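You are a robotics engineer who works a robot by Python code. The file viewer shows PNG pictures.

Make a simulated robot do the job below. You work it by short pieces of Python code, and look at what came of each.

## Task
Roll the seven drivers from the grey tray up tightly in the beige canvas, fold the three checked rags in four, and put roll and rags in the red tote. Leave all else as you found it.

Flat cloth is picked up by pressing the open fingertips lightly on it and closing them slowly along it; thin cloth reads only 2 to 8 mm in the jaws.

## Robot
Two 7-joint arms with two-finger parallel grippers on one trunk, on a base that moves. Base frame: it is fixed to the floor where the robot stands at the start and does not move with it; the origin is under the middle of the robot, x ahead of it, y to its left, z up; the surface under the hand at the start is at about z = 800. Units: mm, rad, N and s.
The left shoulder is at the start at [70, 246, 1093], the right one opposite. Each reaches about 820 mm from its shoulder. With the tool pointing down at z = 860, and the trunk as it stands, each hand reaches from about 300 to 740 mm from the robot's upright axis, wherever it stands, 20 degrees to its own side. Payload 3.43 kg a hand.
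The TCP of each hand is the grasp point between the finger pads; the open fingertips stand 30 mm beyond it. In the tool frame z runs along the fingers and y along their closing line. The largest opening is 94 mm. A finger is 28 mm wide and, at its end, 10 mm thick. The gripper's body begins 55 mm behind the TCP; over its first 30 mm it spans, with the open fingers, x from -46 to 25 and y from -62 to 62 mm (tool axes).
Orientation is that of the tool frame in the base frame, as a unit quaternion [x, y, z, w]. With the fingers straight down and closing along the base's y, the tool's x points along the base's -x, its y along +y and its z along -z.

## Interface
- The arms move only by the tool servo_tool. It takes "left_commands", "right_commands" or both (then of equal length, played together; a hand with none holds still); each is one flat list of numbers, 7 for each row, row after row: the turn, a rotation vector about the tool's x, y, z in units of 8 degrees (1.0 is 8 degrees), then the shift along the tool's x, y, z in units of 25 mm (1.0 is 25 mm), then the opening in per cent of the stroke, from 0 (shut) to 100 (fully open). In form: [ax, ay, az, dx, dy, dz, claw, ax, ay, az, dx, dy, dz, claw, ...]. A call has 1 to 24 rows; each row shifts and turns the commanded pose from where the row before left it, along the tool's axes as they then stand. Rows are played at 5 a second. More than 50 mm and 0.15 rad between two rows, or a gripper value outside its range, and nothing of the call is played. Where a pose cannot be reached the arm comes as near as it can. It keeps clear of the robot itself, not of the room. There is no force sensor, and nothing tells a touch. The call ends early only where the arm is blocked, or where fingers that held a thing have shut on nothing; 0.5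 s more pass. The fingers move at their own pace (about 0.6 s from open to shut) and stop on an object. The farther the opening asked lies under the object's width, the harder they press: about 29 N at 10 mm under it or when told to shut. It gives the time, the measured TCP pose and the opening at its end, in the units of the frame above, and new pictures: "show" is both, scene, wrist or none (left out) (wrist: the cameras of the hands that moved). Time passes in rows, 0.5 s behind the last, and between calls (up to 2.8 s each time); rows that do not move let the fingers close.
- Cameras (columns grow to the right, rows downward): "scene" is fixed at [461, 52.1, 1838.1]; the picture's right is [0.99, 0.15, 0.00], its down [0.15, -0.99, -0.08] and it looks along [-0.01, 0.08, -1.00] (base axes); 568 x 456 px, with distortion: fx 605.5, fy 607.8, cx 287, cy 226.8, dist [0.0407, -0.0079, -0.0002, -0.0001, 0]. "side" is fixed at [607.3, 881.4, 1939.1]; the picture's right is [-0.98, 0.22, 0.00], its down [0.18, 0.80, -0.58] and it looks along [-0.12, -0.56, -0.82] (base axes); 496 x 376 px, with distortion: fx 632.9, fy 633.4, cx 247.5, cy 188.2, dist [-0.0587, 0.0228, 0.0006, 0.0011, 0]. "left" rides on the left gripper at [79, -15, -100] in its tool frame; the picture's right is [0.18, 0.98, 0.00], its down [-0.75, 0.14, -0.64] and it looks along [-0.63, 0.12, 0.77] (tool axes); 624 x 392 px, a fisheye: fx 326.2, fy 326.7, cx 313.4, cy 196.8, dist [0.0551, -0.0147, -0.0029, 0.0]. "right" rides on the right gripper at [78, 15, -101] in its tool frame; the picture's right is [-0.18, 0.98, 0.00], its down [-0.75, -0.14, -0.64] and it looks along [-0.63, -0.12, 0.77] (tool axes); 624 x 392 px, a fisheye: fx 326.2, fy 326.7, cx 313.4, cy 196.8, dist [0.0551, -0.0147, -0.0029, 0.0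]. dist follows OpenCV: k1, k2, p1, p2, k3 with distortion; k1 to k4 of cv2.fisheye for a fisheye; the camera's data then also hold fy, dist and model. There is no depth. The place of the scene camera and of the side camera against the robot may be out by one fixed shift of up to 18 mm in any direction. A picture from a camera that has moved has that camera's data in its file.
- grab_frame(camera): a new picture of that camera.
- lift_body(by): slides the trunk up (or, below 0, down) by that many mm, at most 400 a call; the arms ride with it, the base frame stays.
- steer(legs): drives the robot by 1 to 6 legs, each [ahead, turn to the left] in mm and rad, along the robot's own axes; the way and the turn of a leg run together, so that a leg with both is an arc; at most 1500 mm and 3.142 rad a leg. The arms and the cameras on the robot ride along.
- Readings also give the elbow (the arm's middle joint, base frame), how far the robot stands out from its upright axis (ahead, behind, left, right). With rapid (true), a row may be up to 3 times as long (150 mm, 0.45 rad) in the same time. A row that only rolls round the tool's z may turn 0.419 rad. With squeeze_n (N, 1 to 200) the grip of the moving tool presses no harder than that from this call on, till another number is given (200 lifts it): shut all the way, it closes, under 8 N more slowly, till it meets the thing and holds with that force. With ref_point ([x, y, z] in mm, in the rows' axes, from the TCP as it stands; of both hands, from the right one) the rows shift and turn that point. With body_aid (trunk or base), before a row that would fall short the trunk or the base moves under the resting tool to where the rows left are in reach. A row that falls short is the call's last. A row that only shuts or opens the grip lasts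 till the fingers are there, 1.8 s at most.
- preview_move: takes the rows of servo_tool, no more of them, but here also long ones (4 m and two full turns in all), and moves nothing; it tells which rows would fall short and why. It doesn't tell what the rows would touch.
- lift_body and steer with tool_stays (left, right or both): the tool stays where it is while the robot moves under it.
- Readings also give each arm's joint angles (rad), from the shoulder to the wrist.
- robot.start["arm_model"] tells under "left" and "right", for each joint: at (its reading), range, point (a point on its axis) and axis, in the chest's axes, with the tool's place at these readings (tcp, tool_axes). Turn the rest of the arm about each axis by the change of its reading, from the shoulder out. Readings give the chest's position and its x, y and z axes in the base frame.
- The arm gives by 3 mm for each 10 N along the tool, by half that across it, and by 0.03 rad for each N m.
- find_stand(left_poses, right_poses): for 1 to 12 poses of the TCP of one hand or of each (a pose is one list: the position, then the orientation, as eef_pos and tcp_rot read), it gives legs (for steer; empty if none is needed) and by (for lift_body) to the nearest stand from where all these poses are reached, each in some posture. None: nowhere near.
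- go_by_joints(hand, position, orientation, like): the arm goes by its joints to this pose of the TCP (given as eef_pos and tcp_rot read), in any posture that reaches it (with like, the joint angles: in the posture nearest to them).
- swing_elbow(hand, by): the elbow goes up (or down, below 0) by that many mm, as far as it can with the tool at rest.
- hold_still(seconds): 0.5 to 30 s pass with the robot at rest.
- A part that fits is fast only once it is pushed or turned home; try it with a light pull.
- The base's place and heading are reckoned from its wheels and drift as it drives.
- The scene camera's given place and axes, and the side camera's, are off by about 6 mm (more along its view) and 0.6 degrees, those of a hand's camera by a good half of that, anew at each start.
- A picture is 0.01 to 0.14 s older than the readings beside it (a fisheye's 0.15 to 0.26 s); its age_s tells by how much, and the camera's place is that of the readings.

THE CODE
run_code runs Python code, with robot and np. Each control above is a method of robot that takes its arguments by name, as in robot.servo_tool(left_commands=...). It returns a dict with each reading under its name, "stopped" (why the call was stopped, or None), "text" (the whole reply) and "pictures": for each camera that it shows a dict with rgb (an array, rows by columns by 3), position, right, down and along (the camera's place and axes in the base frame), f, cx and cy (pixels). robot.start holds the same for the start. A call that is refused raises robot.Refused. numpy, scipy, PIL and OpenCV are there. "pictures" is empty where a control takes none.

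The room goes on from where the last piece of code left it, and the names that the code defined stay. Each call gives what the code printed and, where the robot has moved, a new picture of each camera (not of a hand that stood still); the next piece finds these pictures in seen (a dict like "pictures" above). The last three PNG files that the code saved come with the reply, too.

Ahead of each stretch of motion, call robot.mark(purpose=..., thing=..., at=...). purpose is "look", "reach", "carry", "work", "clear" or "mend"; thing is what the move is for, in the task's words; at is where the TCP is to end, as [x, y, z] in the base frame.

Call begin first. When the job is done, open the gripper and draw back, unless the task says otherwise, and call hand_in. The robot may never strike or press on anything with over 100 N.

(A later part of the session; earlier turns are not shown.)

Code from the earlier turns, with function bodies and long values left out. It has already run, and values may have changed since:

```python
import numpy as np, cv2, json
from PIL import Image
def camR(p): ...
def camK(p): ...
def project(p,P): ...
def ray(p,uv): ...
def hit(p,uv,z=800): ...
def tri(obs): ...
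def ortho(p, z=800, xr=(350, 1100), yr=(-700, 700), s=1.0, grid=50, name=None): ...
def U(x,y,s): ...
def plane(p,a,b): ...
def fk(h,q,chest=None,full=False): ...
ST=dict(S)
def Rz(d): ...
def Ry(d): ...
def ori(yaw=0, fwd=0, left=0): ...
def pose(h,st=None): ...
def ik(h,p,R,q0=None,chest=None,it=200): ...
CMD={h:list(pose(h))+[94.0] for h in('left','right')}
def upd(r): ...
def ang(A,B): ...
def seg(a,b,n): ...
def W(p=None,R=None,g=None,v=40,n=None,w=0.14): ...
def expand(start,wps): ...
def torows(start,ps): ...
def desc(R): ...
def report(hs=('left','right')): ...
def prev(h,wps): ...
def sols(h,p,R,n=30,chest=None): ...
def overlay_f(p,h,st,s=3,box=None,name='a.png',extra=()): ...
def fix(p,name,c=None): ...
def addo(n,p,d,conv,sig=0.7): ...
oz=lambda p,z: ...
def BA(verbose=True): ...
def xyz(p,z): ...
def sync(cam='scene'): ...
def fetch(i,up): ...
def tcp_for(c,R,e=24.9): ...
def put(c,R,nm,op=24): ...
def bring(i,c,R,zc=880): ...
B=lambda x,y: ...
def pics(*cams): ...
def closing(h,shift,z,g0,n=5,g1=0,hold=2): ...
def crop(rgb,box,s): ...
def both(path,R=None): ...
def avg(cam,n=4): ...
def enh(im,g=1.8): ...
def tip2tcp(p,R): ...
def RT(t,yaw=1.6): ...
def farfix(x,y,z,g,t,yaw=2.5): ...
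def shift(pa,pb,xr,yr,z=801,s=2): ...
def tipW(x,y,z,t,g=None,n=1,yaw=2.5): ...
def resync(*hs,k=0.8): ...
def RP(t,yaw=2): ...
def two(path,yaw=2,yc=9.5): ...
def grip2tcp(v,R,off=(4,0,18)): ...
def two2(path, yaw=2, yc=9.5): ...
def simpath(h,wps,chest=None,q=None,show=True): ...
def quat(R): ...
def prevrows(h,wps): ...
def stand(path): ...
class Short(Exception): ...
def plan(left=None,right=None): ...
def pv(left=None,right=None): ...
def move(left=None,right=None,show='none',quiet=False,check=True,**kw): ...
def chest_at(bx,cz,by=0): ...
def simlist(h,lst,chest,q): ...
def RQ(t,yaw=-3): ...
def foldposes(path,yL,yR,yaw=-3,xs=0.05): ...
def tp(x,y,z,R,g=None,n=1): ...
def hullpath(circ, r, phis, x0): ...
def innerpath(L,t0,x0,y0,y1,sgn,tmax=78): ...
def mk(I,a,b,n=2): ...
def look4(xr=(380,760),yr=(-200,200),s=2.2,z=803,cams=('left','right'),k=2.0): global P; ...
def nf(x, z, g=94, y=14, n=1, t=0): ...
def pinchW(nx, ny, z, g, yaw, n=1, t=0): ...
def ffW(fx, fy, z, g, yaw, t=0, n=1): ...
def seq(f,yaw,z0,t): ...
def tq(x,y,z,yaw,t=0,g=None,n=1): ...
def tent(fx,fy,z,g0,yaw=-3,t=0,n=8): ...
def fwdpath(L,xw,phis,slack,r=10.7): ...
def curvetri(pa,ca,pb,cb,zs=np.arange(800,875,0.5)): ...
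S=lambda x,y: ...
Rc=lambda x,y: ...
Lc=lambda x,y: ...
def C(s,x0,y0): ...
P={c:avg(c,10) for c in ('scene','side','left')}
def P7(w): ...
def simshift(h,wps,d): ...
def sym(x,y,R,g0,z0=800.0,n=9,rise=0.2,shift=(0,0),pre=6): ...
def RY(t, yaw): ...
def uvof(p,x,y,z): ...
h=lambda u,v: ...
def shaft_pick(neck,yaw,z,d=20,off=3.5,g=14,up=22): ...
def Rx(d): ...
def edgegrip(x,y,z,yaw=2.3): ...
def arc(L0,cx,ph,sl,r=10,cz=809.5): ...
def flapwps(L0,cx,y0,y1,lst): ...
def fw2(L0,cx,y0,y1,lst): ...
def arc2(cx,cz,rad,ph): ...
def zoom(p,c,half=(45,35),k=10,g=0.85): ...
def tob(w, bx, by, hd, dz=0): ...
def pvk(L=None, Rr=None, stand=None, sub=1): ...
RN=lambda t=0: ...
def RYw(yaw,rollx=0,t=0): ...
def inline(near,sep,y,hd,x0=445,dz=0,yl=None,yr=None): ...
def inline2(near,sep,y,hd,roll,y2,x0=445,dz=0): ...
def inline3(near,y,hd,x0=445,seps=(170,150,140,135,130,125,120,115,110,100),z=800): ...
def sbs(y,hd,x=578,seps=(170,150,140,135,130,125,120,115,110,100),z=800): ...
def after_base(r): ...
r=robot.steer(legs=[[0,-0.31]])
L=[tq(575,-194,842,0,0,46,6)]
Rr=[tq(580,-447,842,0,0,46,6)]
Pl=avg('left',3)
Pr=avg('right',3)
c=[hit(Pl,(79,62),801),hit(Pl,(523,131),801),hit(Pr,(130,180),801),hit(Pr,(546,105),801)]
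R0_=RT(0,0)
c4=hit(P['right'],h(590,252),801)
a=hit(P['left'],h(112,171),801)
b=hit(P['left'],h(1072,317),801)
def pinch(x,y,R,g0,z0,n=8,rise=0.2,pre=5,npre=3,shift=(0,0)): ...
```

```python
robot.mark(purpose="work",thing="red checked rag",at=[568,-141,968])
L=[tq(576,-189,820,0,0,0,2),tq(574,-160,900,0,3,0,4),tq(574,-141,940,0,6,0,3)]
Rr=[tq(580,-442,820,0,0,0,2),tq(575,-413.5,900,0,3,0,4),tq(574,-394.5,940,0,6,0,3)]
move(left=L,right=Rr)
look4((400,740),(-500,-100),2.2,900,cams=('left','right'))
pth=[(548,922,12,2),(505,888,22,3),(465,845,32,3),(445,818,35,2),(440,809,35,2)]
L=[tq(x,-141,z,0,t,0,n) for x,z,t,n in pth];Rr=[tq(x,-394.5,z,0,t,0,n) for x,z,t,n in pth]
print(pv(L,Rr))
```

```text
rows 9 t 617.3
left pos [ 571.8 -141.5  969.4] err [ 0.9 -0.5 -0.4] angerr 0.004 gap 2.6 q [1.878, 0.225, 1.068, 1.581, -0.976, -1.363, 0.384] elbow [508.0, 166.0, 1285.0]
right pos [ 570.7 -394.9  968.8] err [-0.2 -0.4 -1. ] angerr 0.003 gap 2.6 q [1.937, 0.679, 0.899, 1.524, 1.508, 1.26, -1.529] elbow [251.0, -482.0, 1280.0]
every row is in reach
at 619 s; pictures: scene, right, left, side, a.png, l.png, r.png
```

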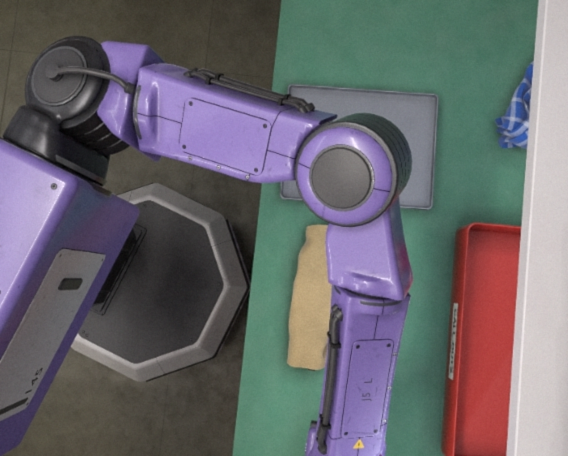

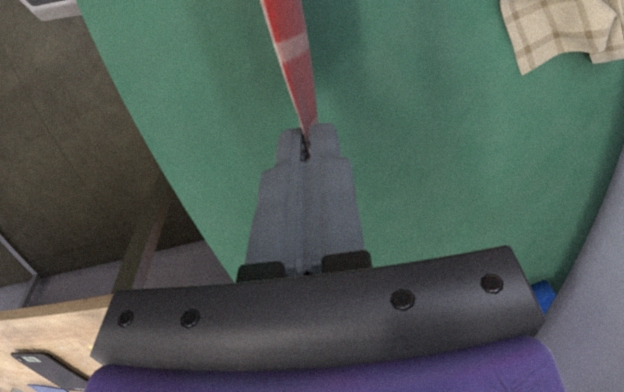

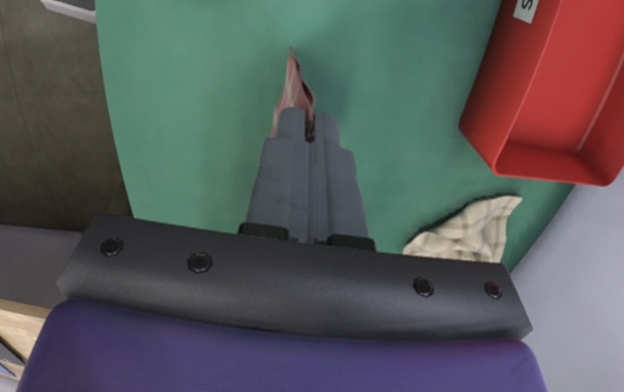

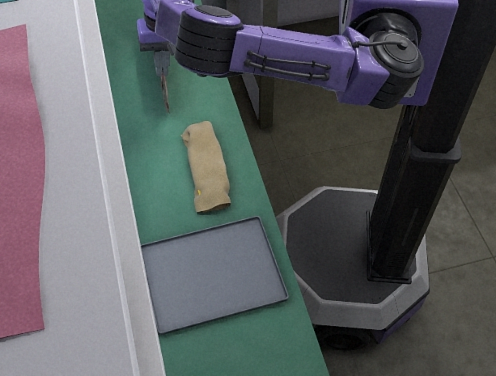

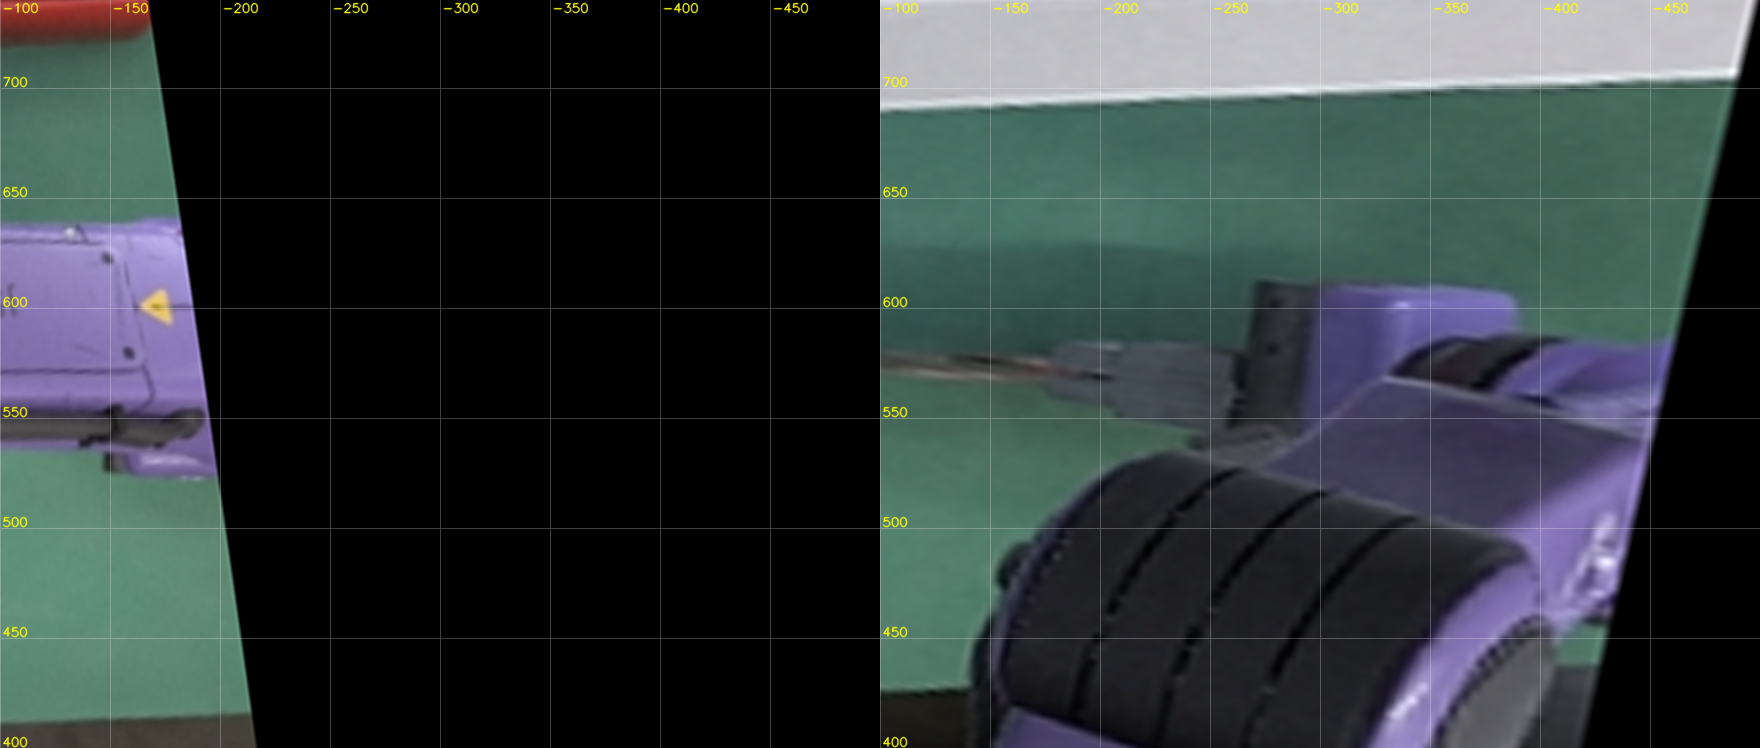

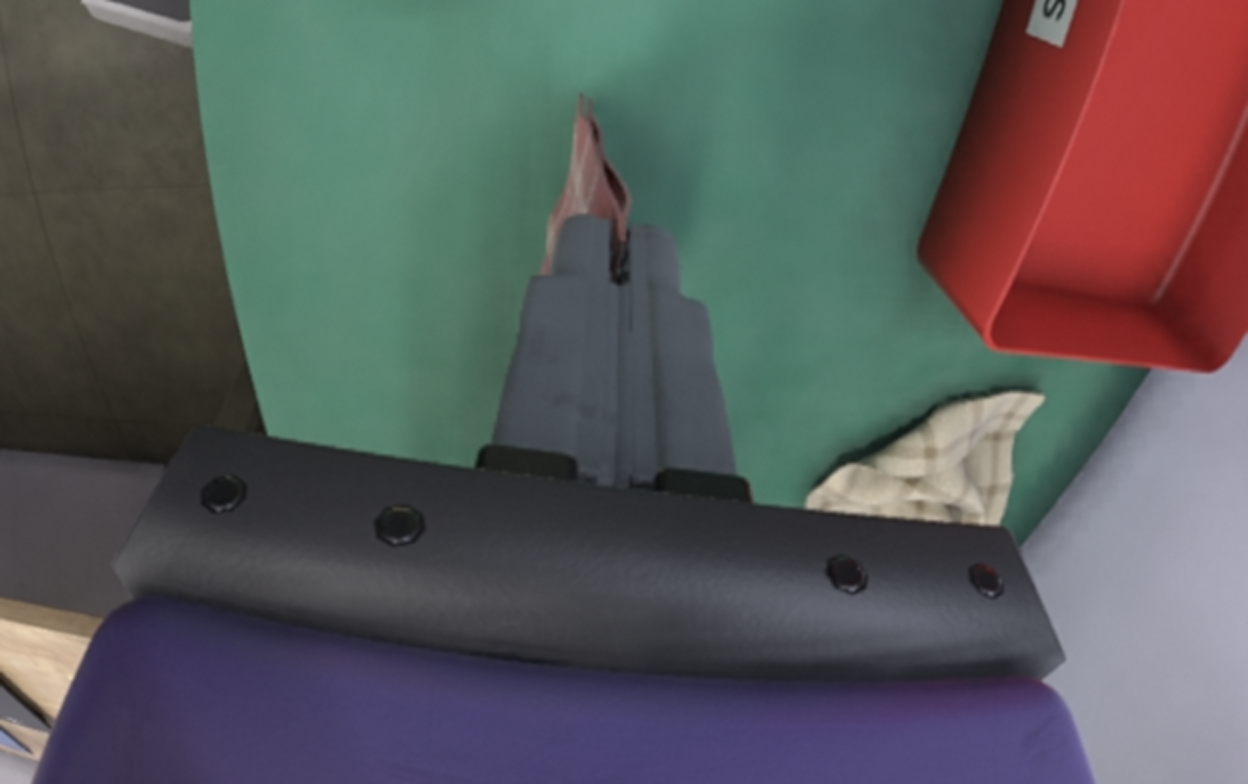

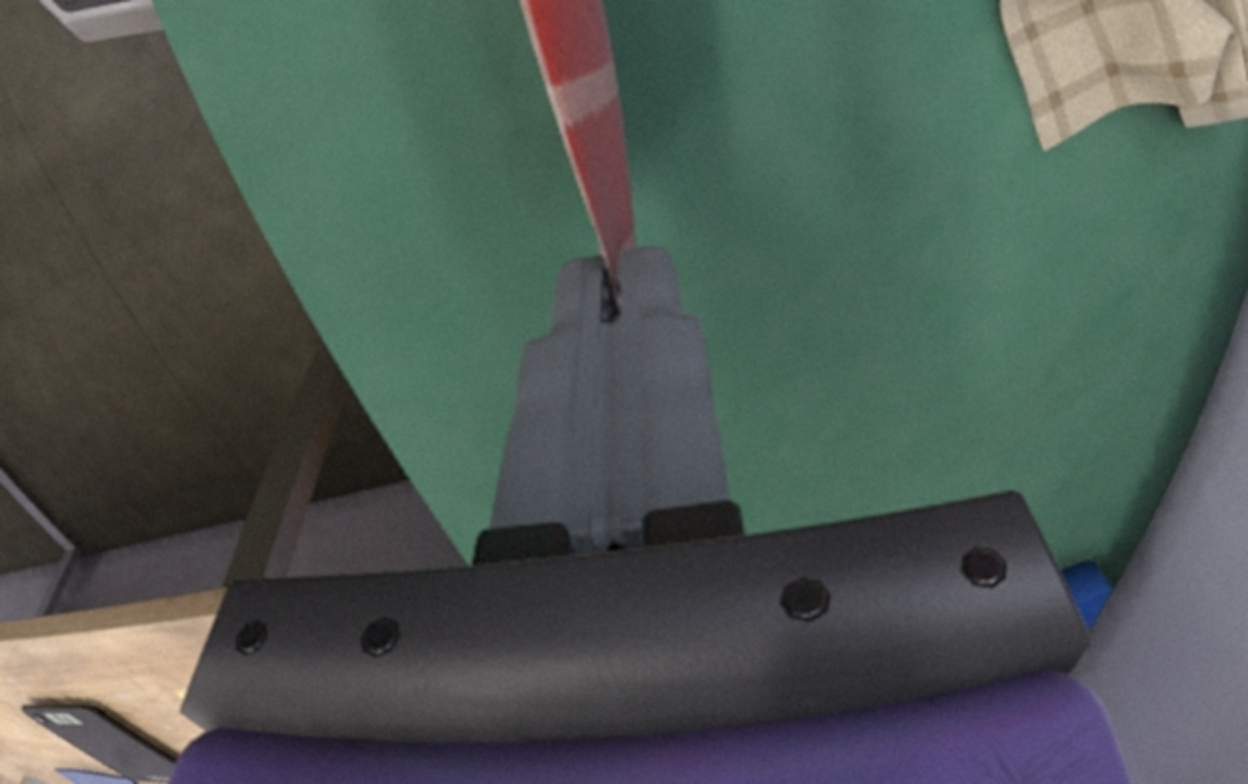

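```python
robot.mark(purpose="work",thing="red checked rag",at=[423,-141,834])
def rel(x,y,t=35): return [pinchW(x-2,y,809,9,0,1,t),pinchW(x-12,y,808.5,14,0,2,t),pinchW(x-32,y,812,20,0,2,t)]
move(left=L+rel(440,-141),right=Rr+rel(440,-394.5))
robot.mark(purpose="reach",thing="red checked rag",at=[437,-262,885])
L2=[tp(405,-150,850,RY(24,105),30,3),tp(425,-210,872,RY(8,150),44,6),tp(437,-262,858,RY(0,180),46,4)]
R2_=[tp(425,-394,850,RY(24,75),30,3),tp(520,-345,872,RY(8,30),44,6),tp(560,-272,858,RY(0,0),46,4)]
print(pv(L2,R2_))
move(left=L2,right=R2_)
Pl=avg('left',3);Pr=avg('right',3);Ps=avg('side',3)
Image.fromarray(np.vstack([ortho(Pl,803,(400,600),(-440,-100),3,grid=20),ortho(Pr,803,(400,600),(-440,-100),3,grid=20)])).save('b.png')
```

```text
rows 17 t 622.9
left pos [ 400.  -141.3  842.6] err [ 1.  -0.3  0.3] angerr 0.005 gap 20.0 q [1.651, -0.236, 0.881, 1.873, -1.609, -1.653, 1.546] elbow [467.0, 44.0, 1217.0]
right pos [ 400.3 -395.   841. ] err [ 1.3 -0.5 -1.3] angerr 0.002 gap 20.3 q [1.686, 1.37, 0.684, 2.222, 0.161, 0.689, -0.522] elbow [70.0, -546.0, 1199.0]
every row is in reach
rows 13 t 626.8
left pos [ 438.3 -262.2  887.6] err [ 1.3 -0.2 -0.4] angerr 0.005 gap 45.0 q [1.555, -0.188, 1.187, 1.286, -1.068, -1.417, 2.175] elbow [472.0, 51.0, 1196.0]
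right pos [ 560.6 -273.   886.9] err [ 0.6 -1.  -1.1] angerr 0.004 gap 44.3 q [1.611, 0.482, 1.131, 1.494, 1.258, 1.365, 0.297] elbow [304.0, -443.0, 1210.0]
at 627 s; pictures: scene, right, left, side, b.png
```

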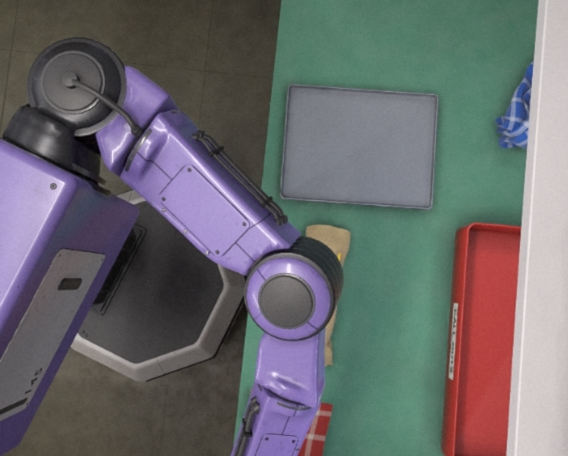

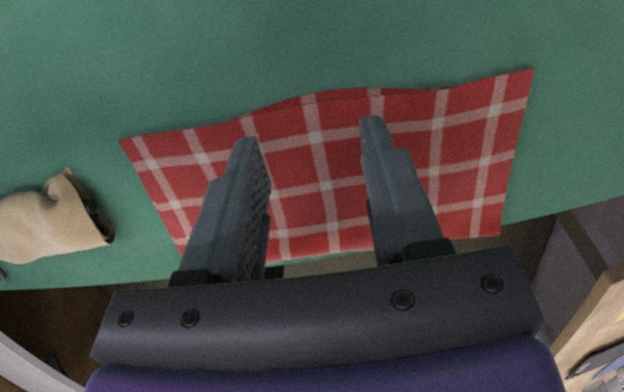

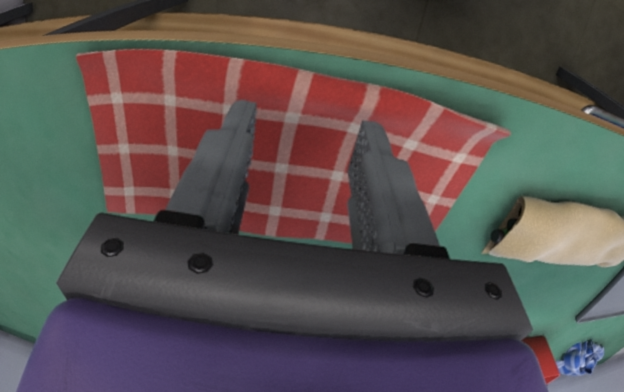

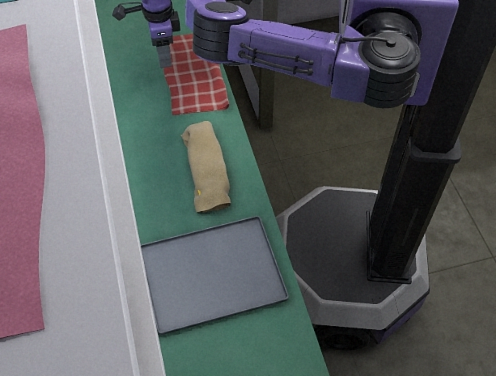

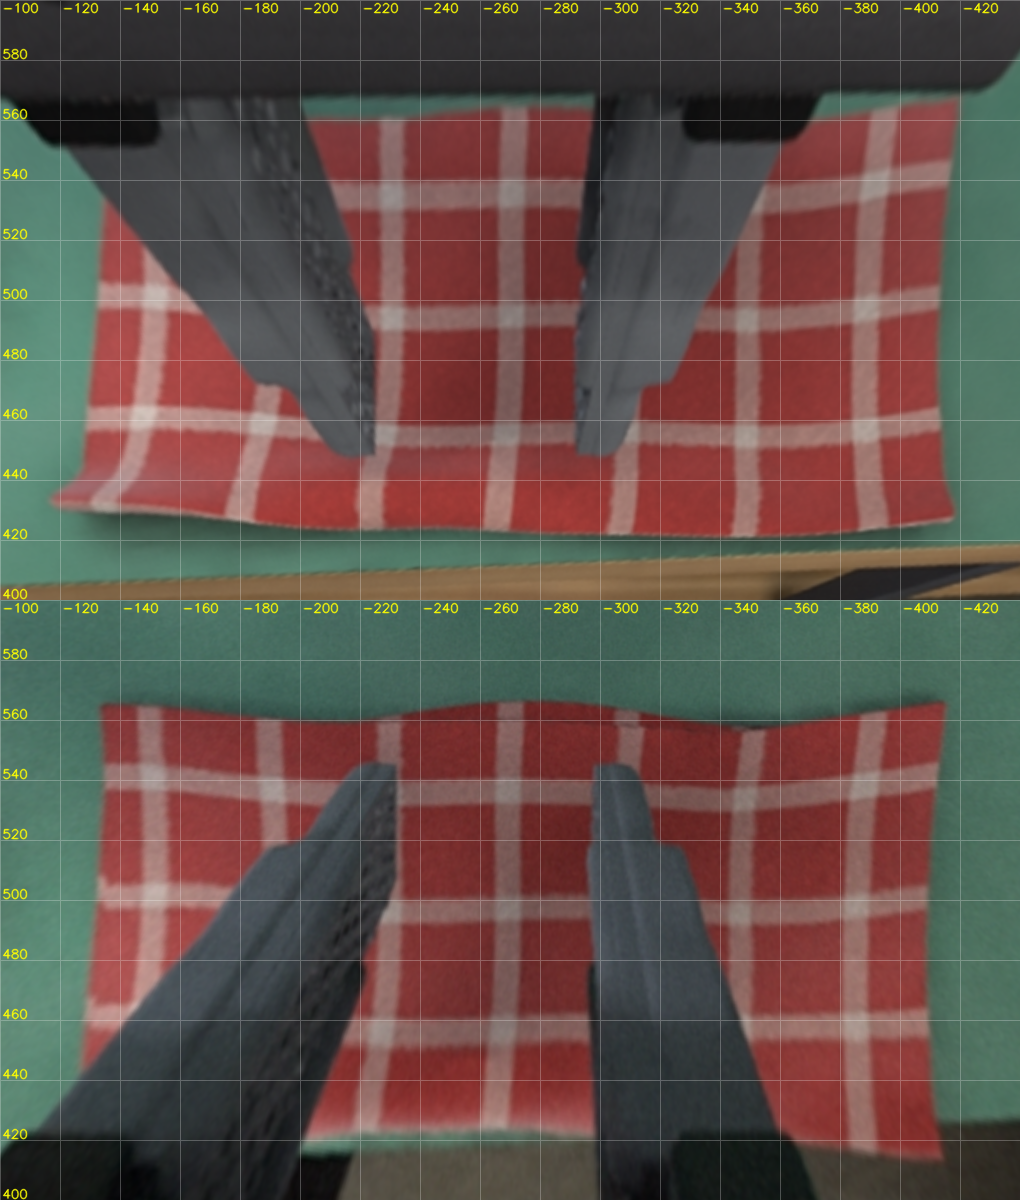

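```python
resync('left','right')
RNn=RY(0,180);RF=RY(0,0)
robot.mark(purpose="reach",thing="red checked rag",at=[434,-270.5,829.5])
L=pinch(434,-270.5,RNn,50,799.3,npre=4);Rr=pinch(551,-274,RF,50,798.8,npre=4)
move(left=L,right=Rr)
look4((400,600),(-440,-100),2.2,803,cams=('left','right'))
```

```text
STOPPED None
t: 628.3
left_eef_pos: [435.9, -267.1, 855.5]
left_tcp_rot: [0.0, 1.0, -0.001, -0.002]
left_finger_gap: 48.0
left_joint angles: [1.485, -0.23, 1.152, 1.208, -1.114, -1.377, 2.143]
left_elbow: [463.0, 42.0, 1175.0]
left hand out of reach, approached as far as the arm can: row 3 (row 3: the arm would meet the other arm; short by 8.0 mm and 0.0 rad)
right_eef_pos: [553.8, -274.2, 847.5]
right_tcp_rot: [1.0, 0.003, -0.001, 0.0]
right_finger_gap: 48.3
right_joint angles: [1.684, 0.387, 0.899, 1.466, 1.47, 1.129, 0.356]
right_elbow: [318.1, -424.0, 1224.0]
left joints allow a turn about the tool's z of: [5.236, -0.873]
right joints allow a turn about the tool's z of: [0.873, -3.316]
trunk travel left (down, up): [-791.0, 49.0]
robot x, y, heading: [88.8, 2.8, -0.306]
stands out: [630.0, 270.0, 310.0, 410.0]
chest position: [89.0, -0.0, 1210.9]
chest axes: [[0.9526, -0.3042, 0.0], [0.3042, 0.9526, 0.0001], [0.0, -0.0001, 1.0]]
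Traceback (most recent call last):
  File "code265", line 5, in <module>
    move(left=L,right=Rr)
    ~~~~^^^^^^^^^^^^^^^^^
  File "code65", line 31, in move
    raise Short('stopped')
Short: stopped
at 628 s; pictures: scene, right, left, side
```

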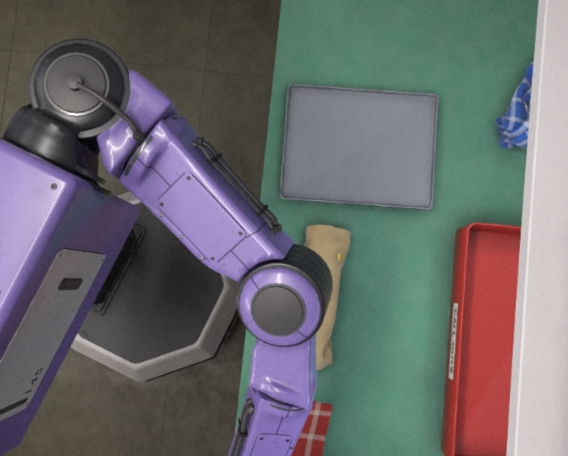

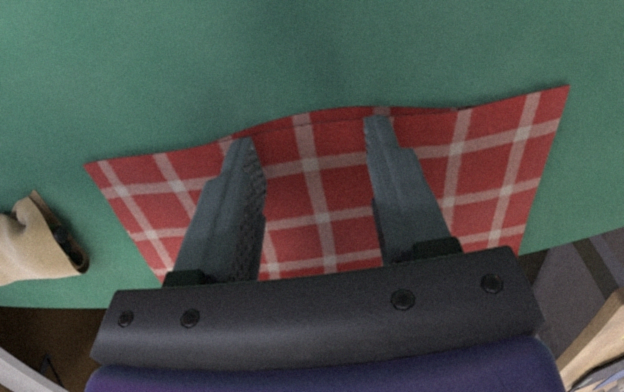

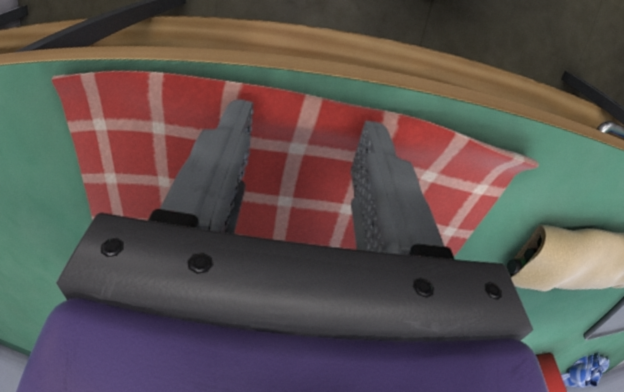

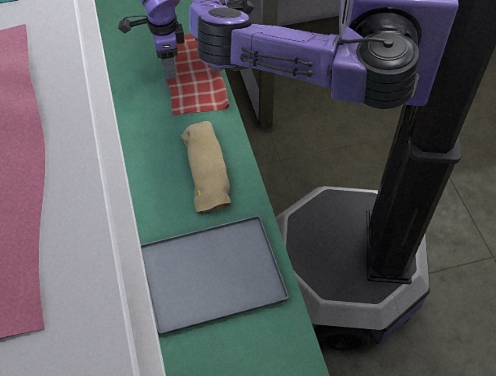

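```python
robot.mark(purpose="reach",thing="red checked rag",at=[428,-270.5,829.5])
L=[tp(428,-270,820,RNn,50,2)]+pinch(428,-270.5,RNn,50,799.3,npre=2);Rr=[tp(556,-274,816,RF,50,2)]+pinch(556,-274,RF,50,798.8,npre=2)
move(left=L,right=Rr)
look4((400,600),(-440,-100),2.2,803,cams=('left','right'))
```

```text
rows 16 t 633.7
left pos [ 427.1 -269.8  831.9] err [-0.9  0.7  1.4] angerr 0.009 gap 7.4 q [1.431, -0.272, 1.115, 1.154, -1.154, -1.346, 2.145] elbow [454.0, 33.0, 1161.0]
right pos [ 556.2 -273.4  832.2] err [0.2 0.6 2.2] angerr 0.009 gap 2.4 q [1.642, 0.368, 0.897, 1.424, 1.459, 1.101, 0.37] elbow [322.0, -419.0, 1213.0]
at 634 s; pictures: scene, right, left, side, a.png, l.png, r.png
```

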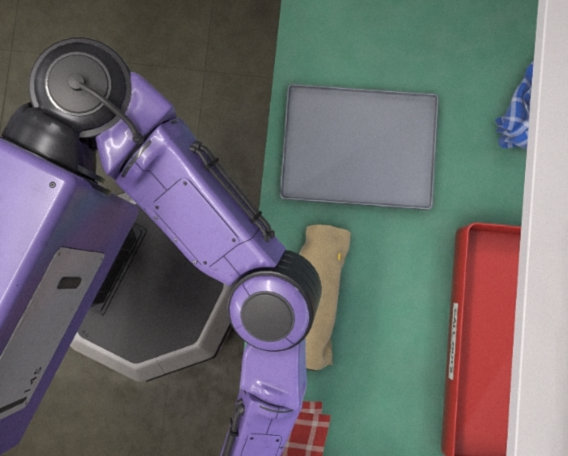

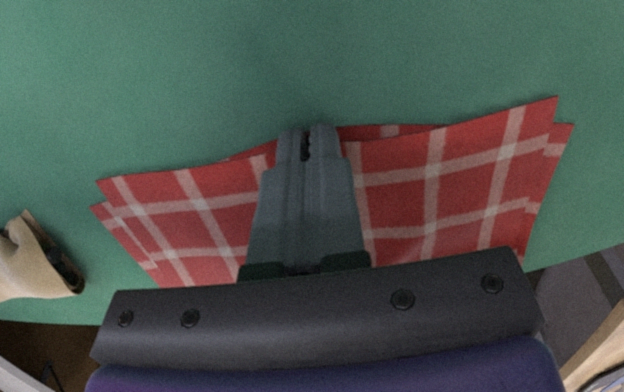

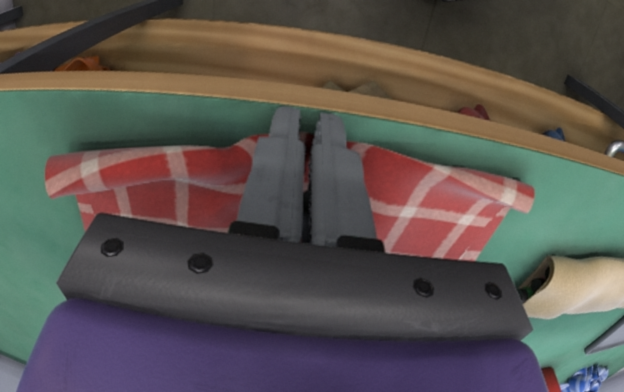

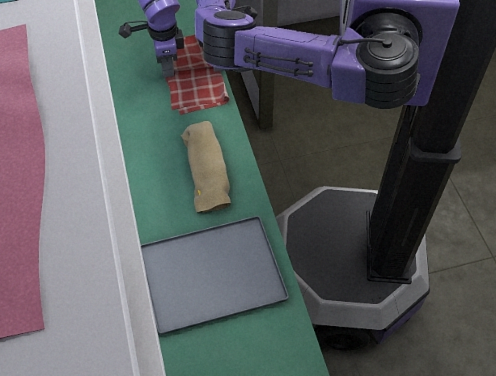

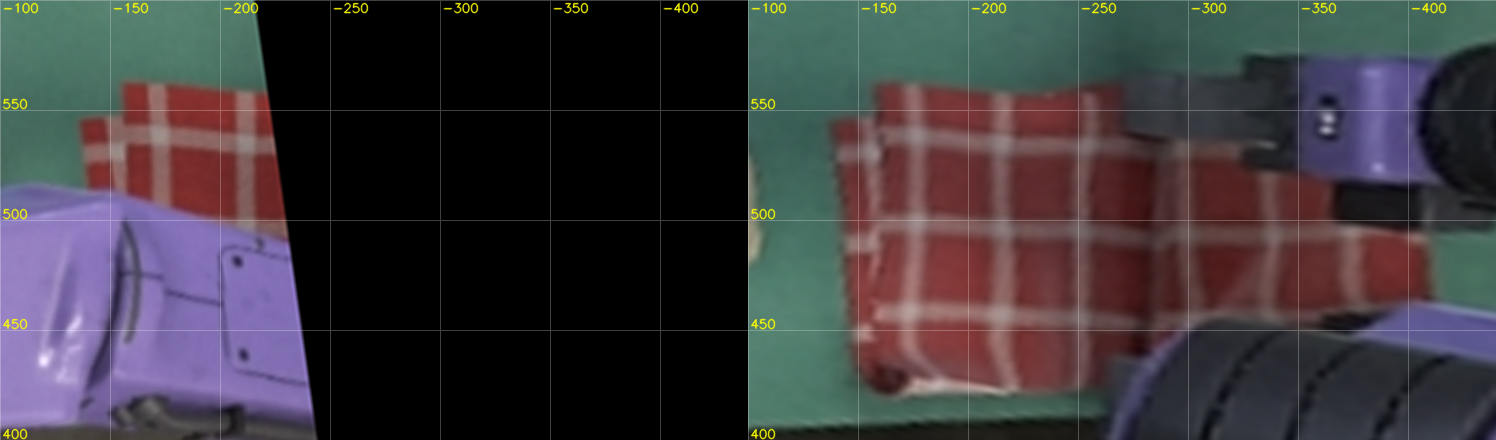

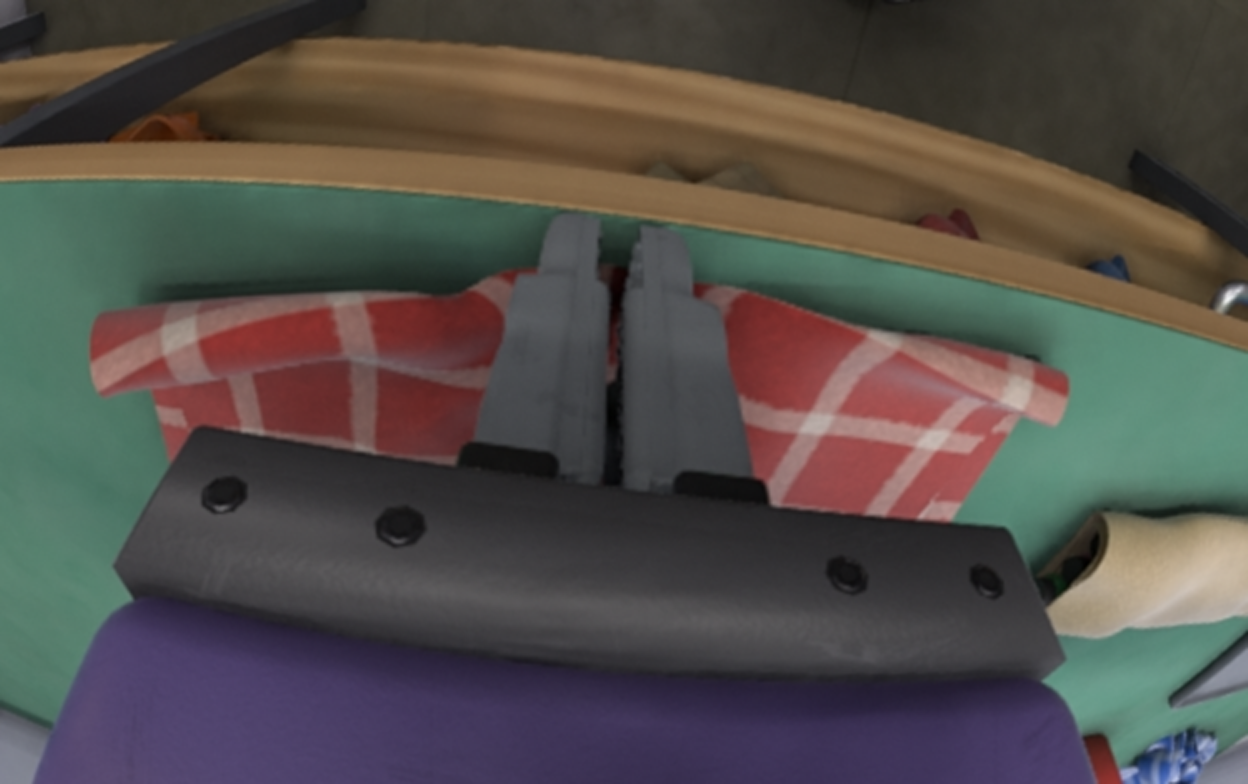

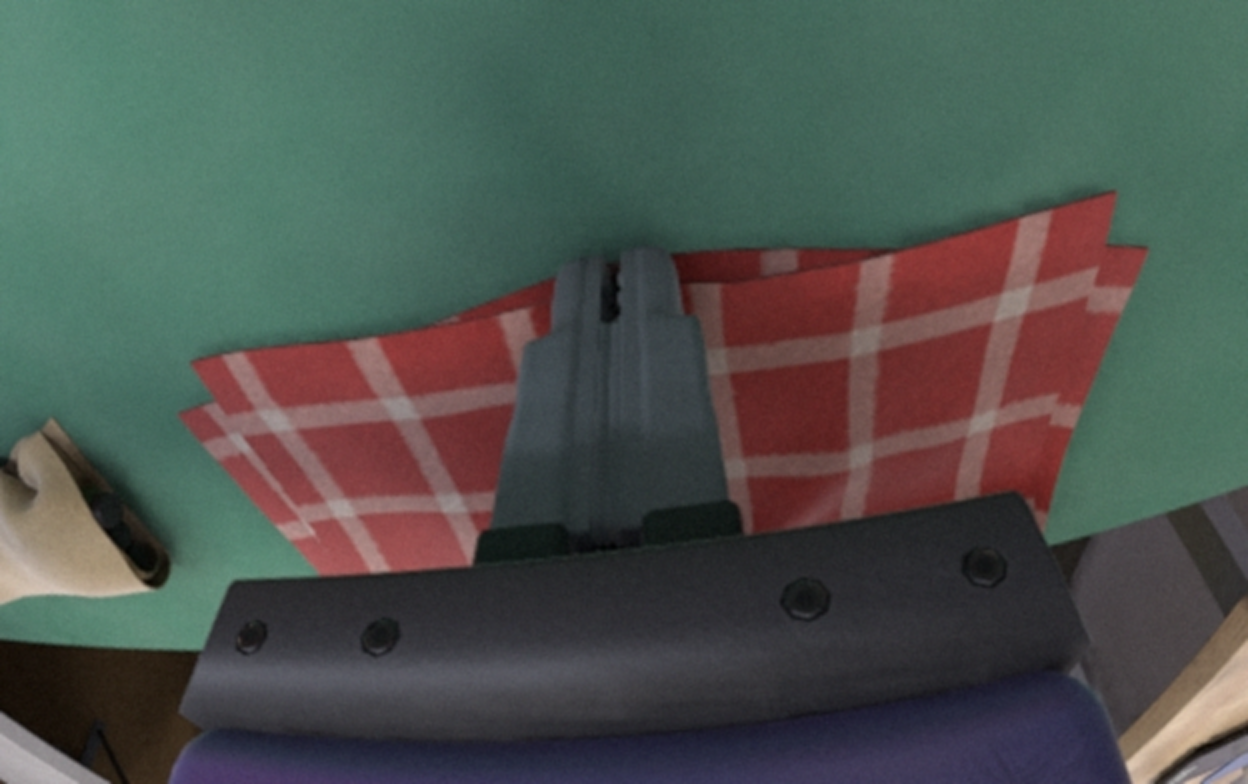

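```python
Pr=avg('right',6);Pl=avg('left',6)
a=ortho(Pr,801.5,(520,590),(-345,-205),9,grid=10)
Image.fromarray(np.clip((a/255.)**0.75*255,0,255).astype(np.uint8)).save('b.png')
```

```text
at 634 s; pictures: b.png
```

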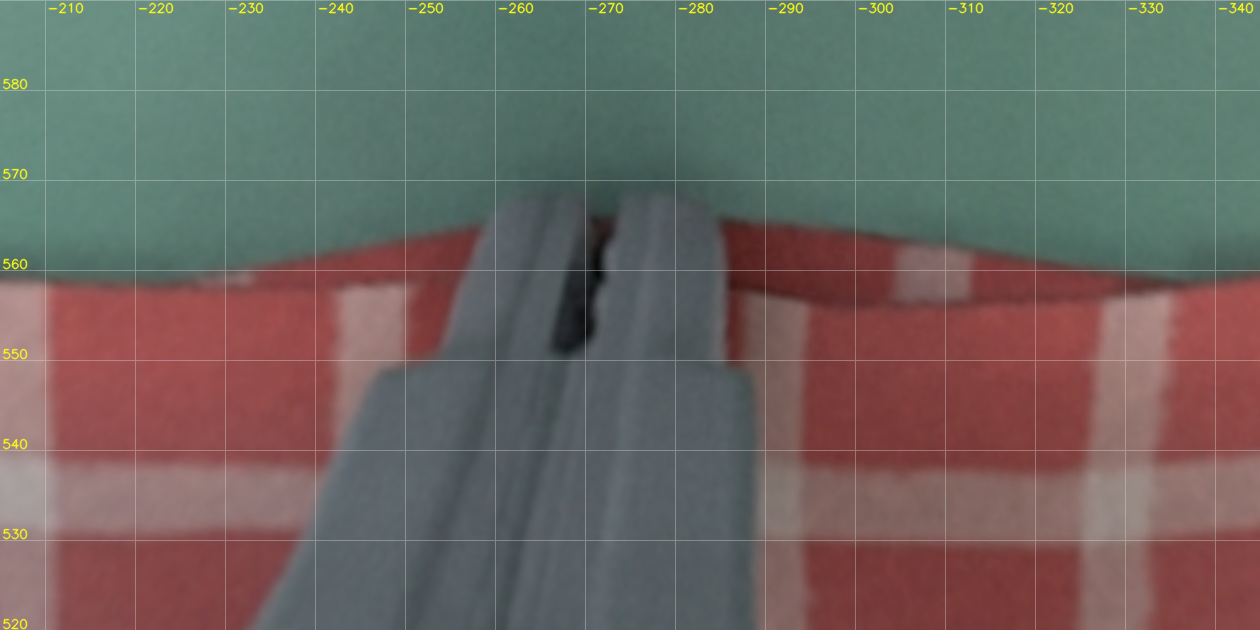

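```python
RFt=RY(-25,0)
robot.mark(purpose="mend",thing="red checked rag",at=[float(v) for v in tip2tcp([549.3,-273,805],RFt)])
Rr=[tp(556,-273.5,803,RF,22,2),tp(549.3,-273,812,RFt,42,4)]+pinch(549.3,-273,RFt,42,803.8,npre=1,pre=4)
move(right=Rr)
look4((400,600),(-440,-100),2.2,803,cams=('left','right'))
```

```text
rows 19 t 643.0
right pos [ 562.1 -272.9  834.2] err [0.1 0.1 2. ] angerr 0.006 gap 6.6 q [1.496, 0.059, 0.848, 0.799, 1.679, 1.717, -0.255] elbow [357.0, -339.0, 1171.0]
at 643 s; pictures: scene, right, side, a.png, l.png, r.png
```

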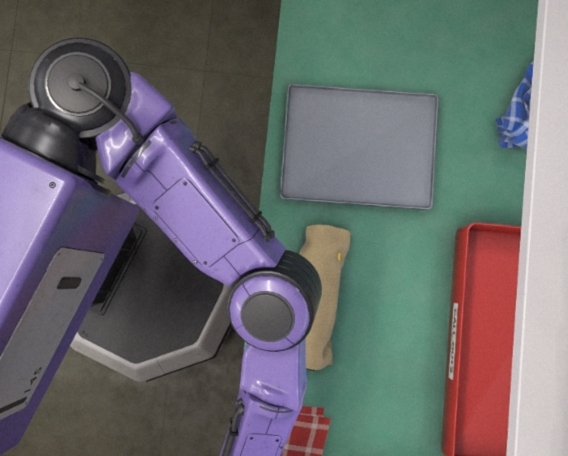

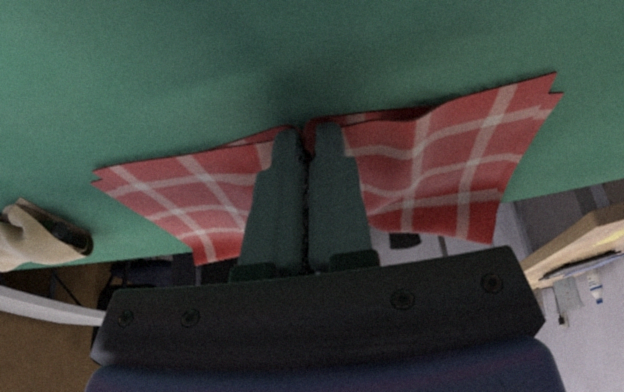

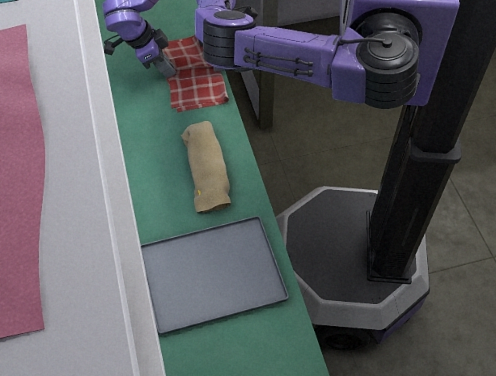

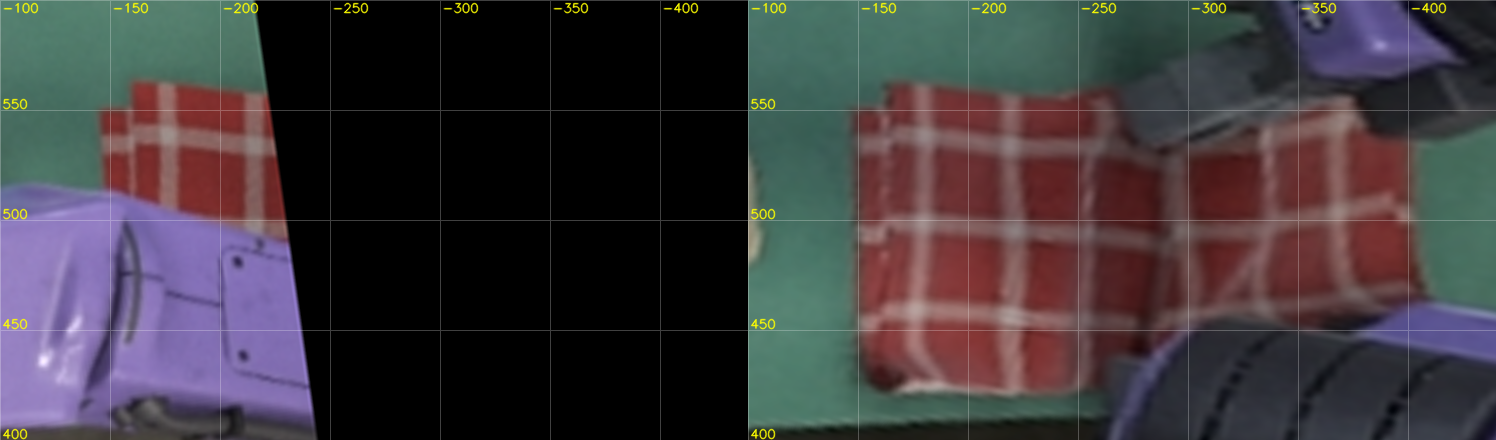

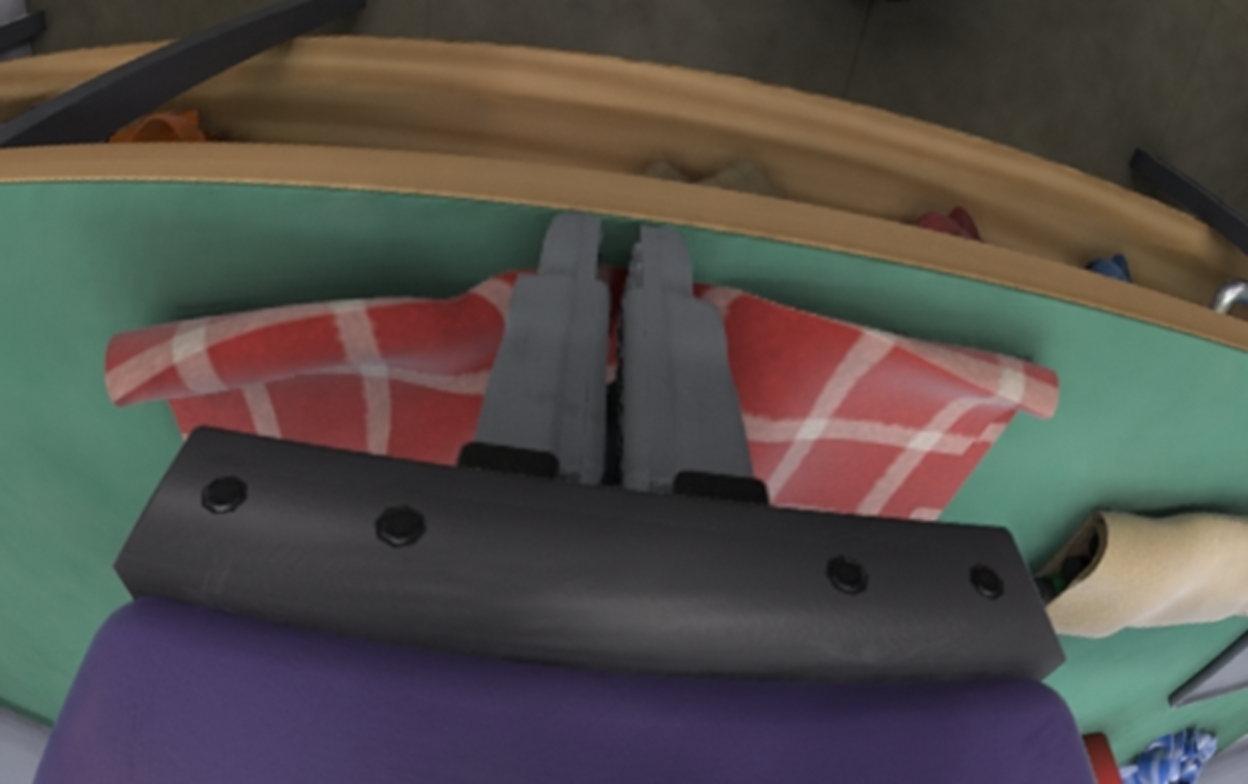

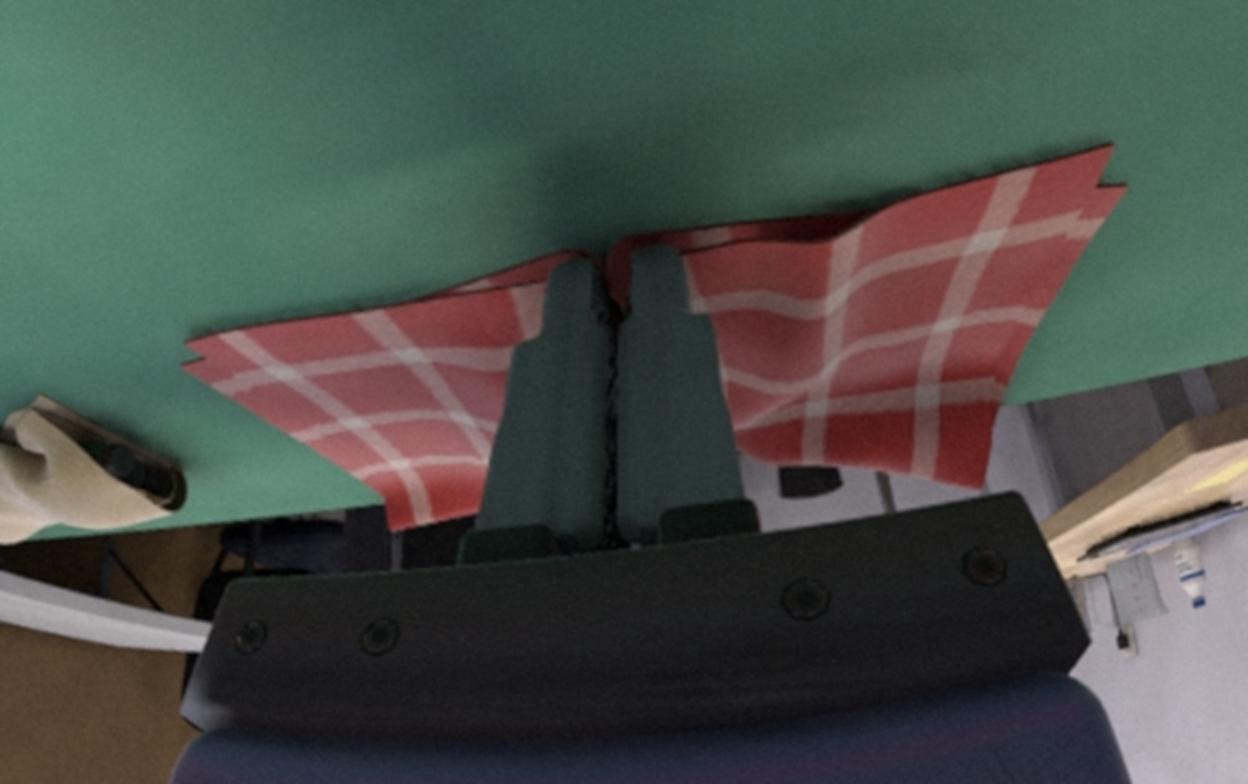

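```python
def two_in_line(pth,xn,xf,dzf=5,lean=-25,dy=-2.5):
    L=[tp(xn+dx,y,z,Rx(ro)@RY(0,180),g,n) for dx,y,z,ro,g,n in pth]
    Rr=[tp(xf+dx,y+dy,z+dzf,Rx(ro)@RY(lean,0),g,n) for dx,y,z,ro,g,n in pth]
    return L,Rr
up=[(0,-271,815,0,0,2),(-15,-285,885,-6,0,4),(-33,-312,942,-16,0,4)]
dn=[(-33,-292,922,-22,0,2),(-33,-250,887,-32,0,3),(-33,-212,846,-42,0,3),(-33,-193,820,-45,0,2),(-33,-188,813,-45,0,2)]
L,Rr=two_in_line(up+dn,428,549.5)
print(pv(L,Rr))
L,Rr=two_in_line(up,428,549.5)
robot.mark(purpose="work",thing="red checked rag",at=[float(v) for v in L[-1]['p']])
move(left=L,right=Rr)
look4((340,600),(-440,-100),2.2,880,cams=('left','right'))
```

```text
right hand would fall short: row 21 (row 21: the arm would meet the robot's body; short by 4.0 mm and 0.0 rad; the last pose is in reach with the trunk moved by -150.0 mm; with body_aid the robot looks for a place from which the rows are in reach)
rows 10 t 645.6
left pos [ 394.2 -304.2  970.2] err [-0.8 -0.5 -0.6] angerr 0.008 gap 2.2 q [1.681, -0.141, 1.321, 1.504, -1.204, -1.248, 2.318] elbow [478.0, 62.0, 1234.0]
right pos [ 528.  -307.3  972.2] err [-1.2 -0.3 -0.9] angerr 0.008 gap 3.0 q [1.939, 0.199, 0.77, 1.312, 1.567, 1.869, -0.049] elbow [332.9, -375.0, 1294.0]
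at 648 s; pictures: scene, right, left, side, a.png, l.png, r.png
```

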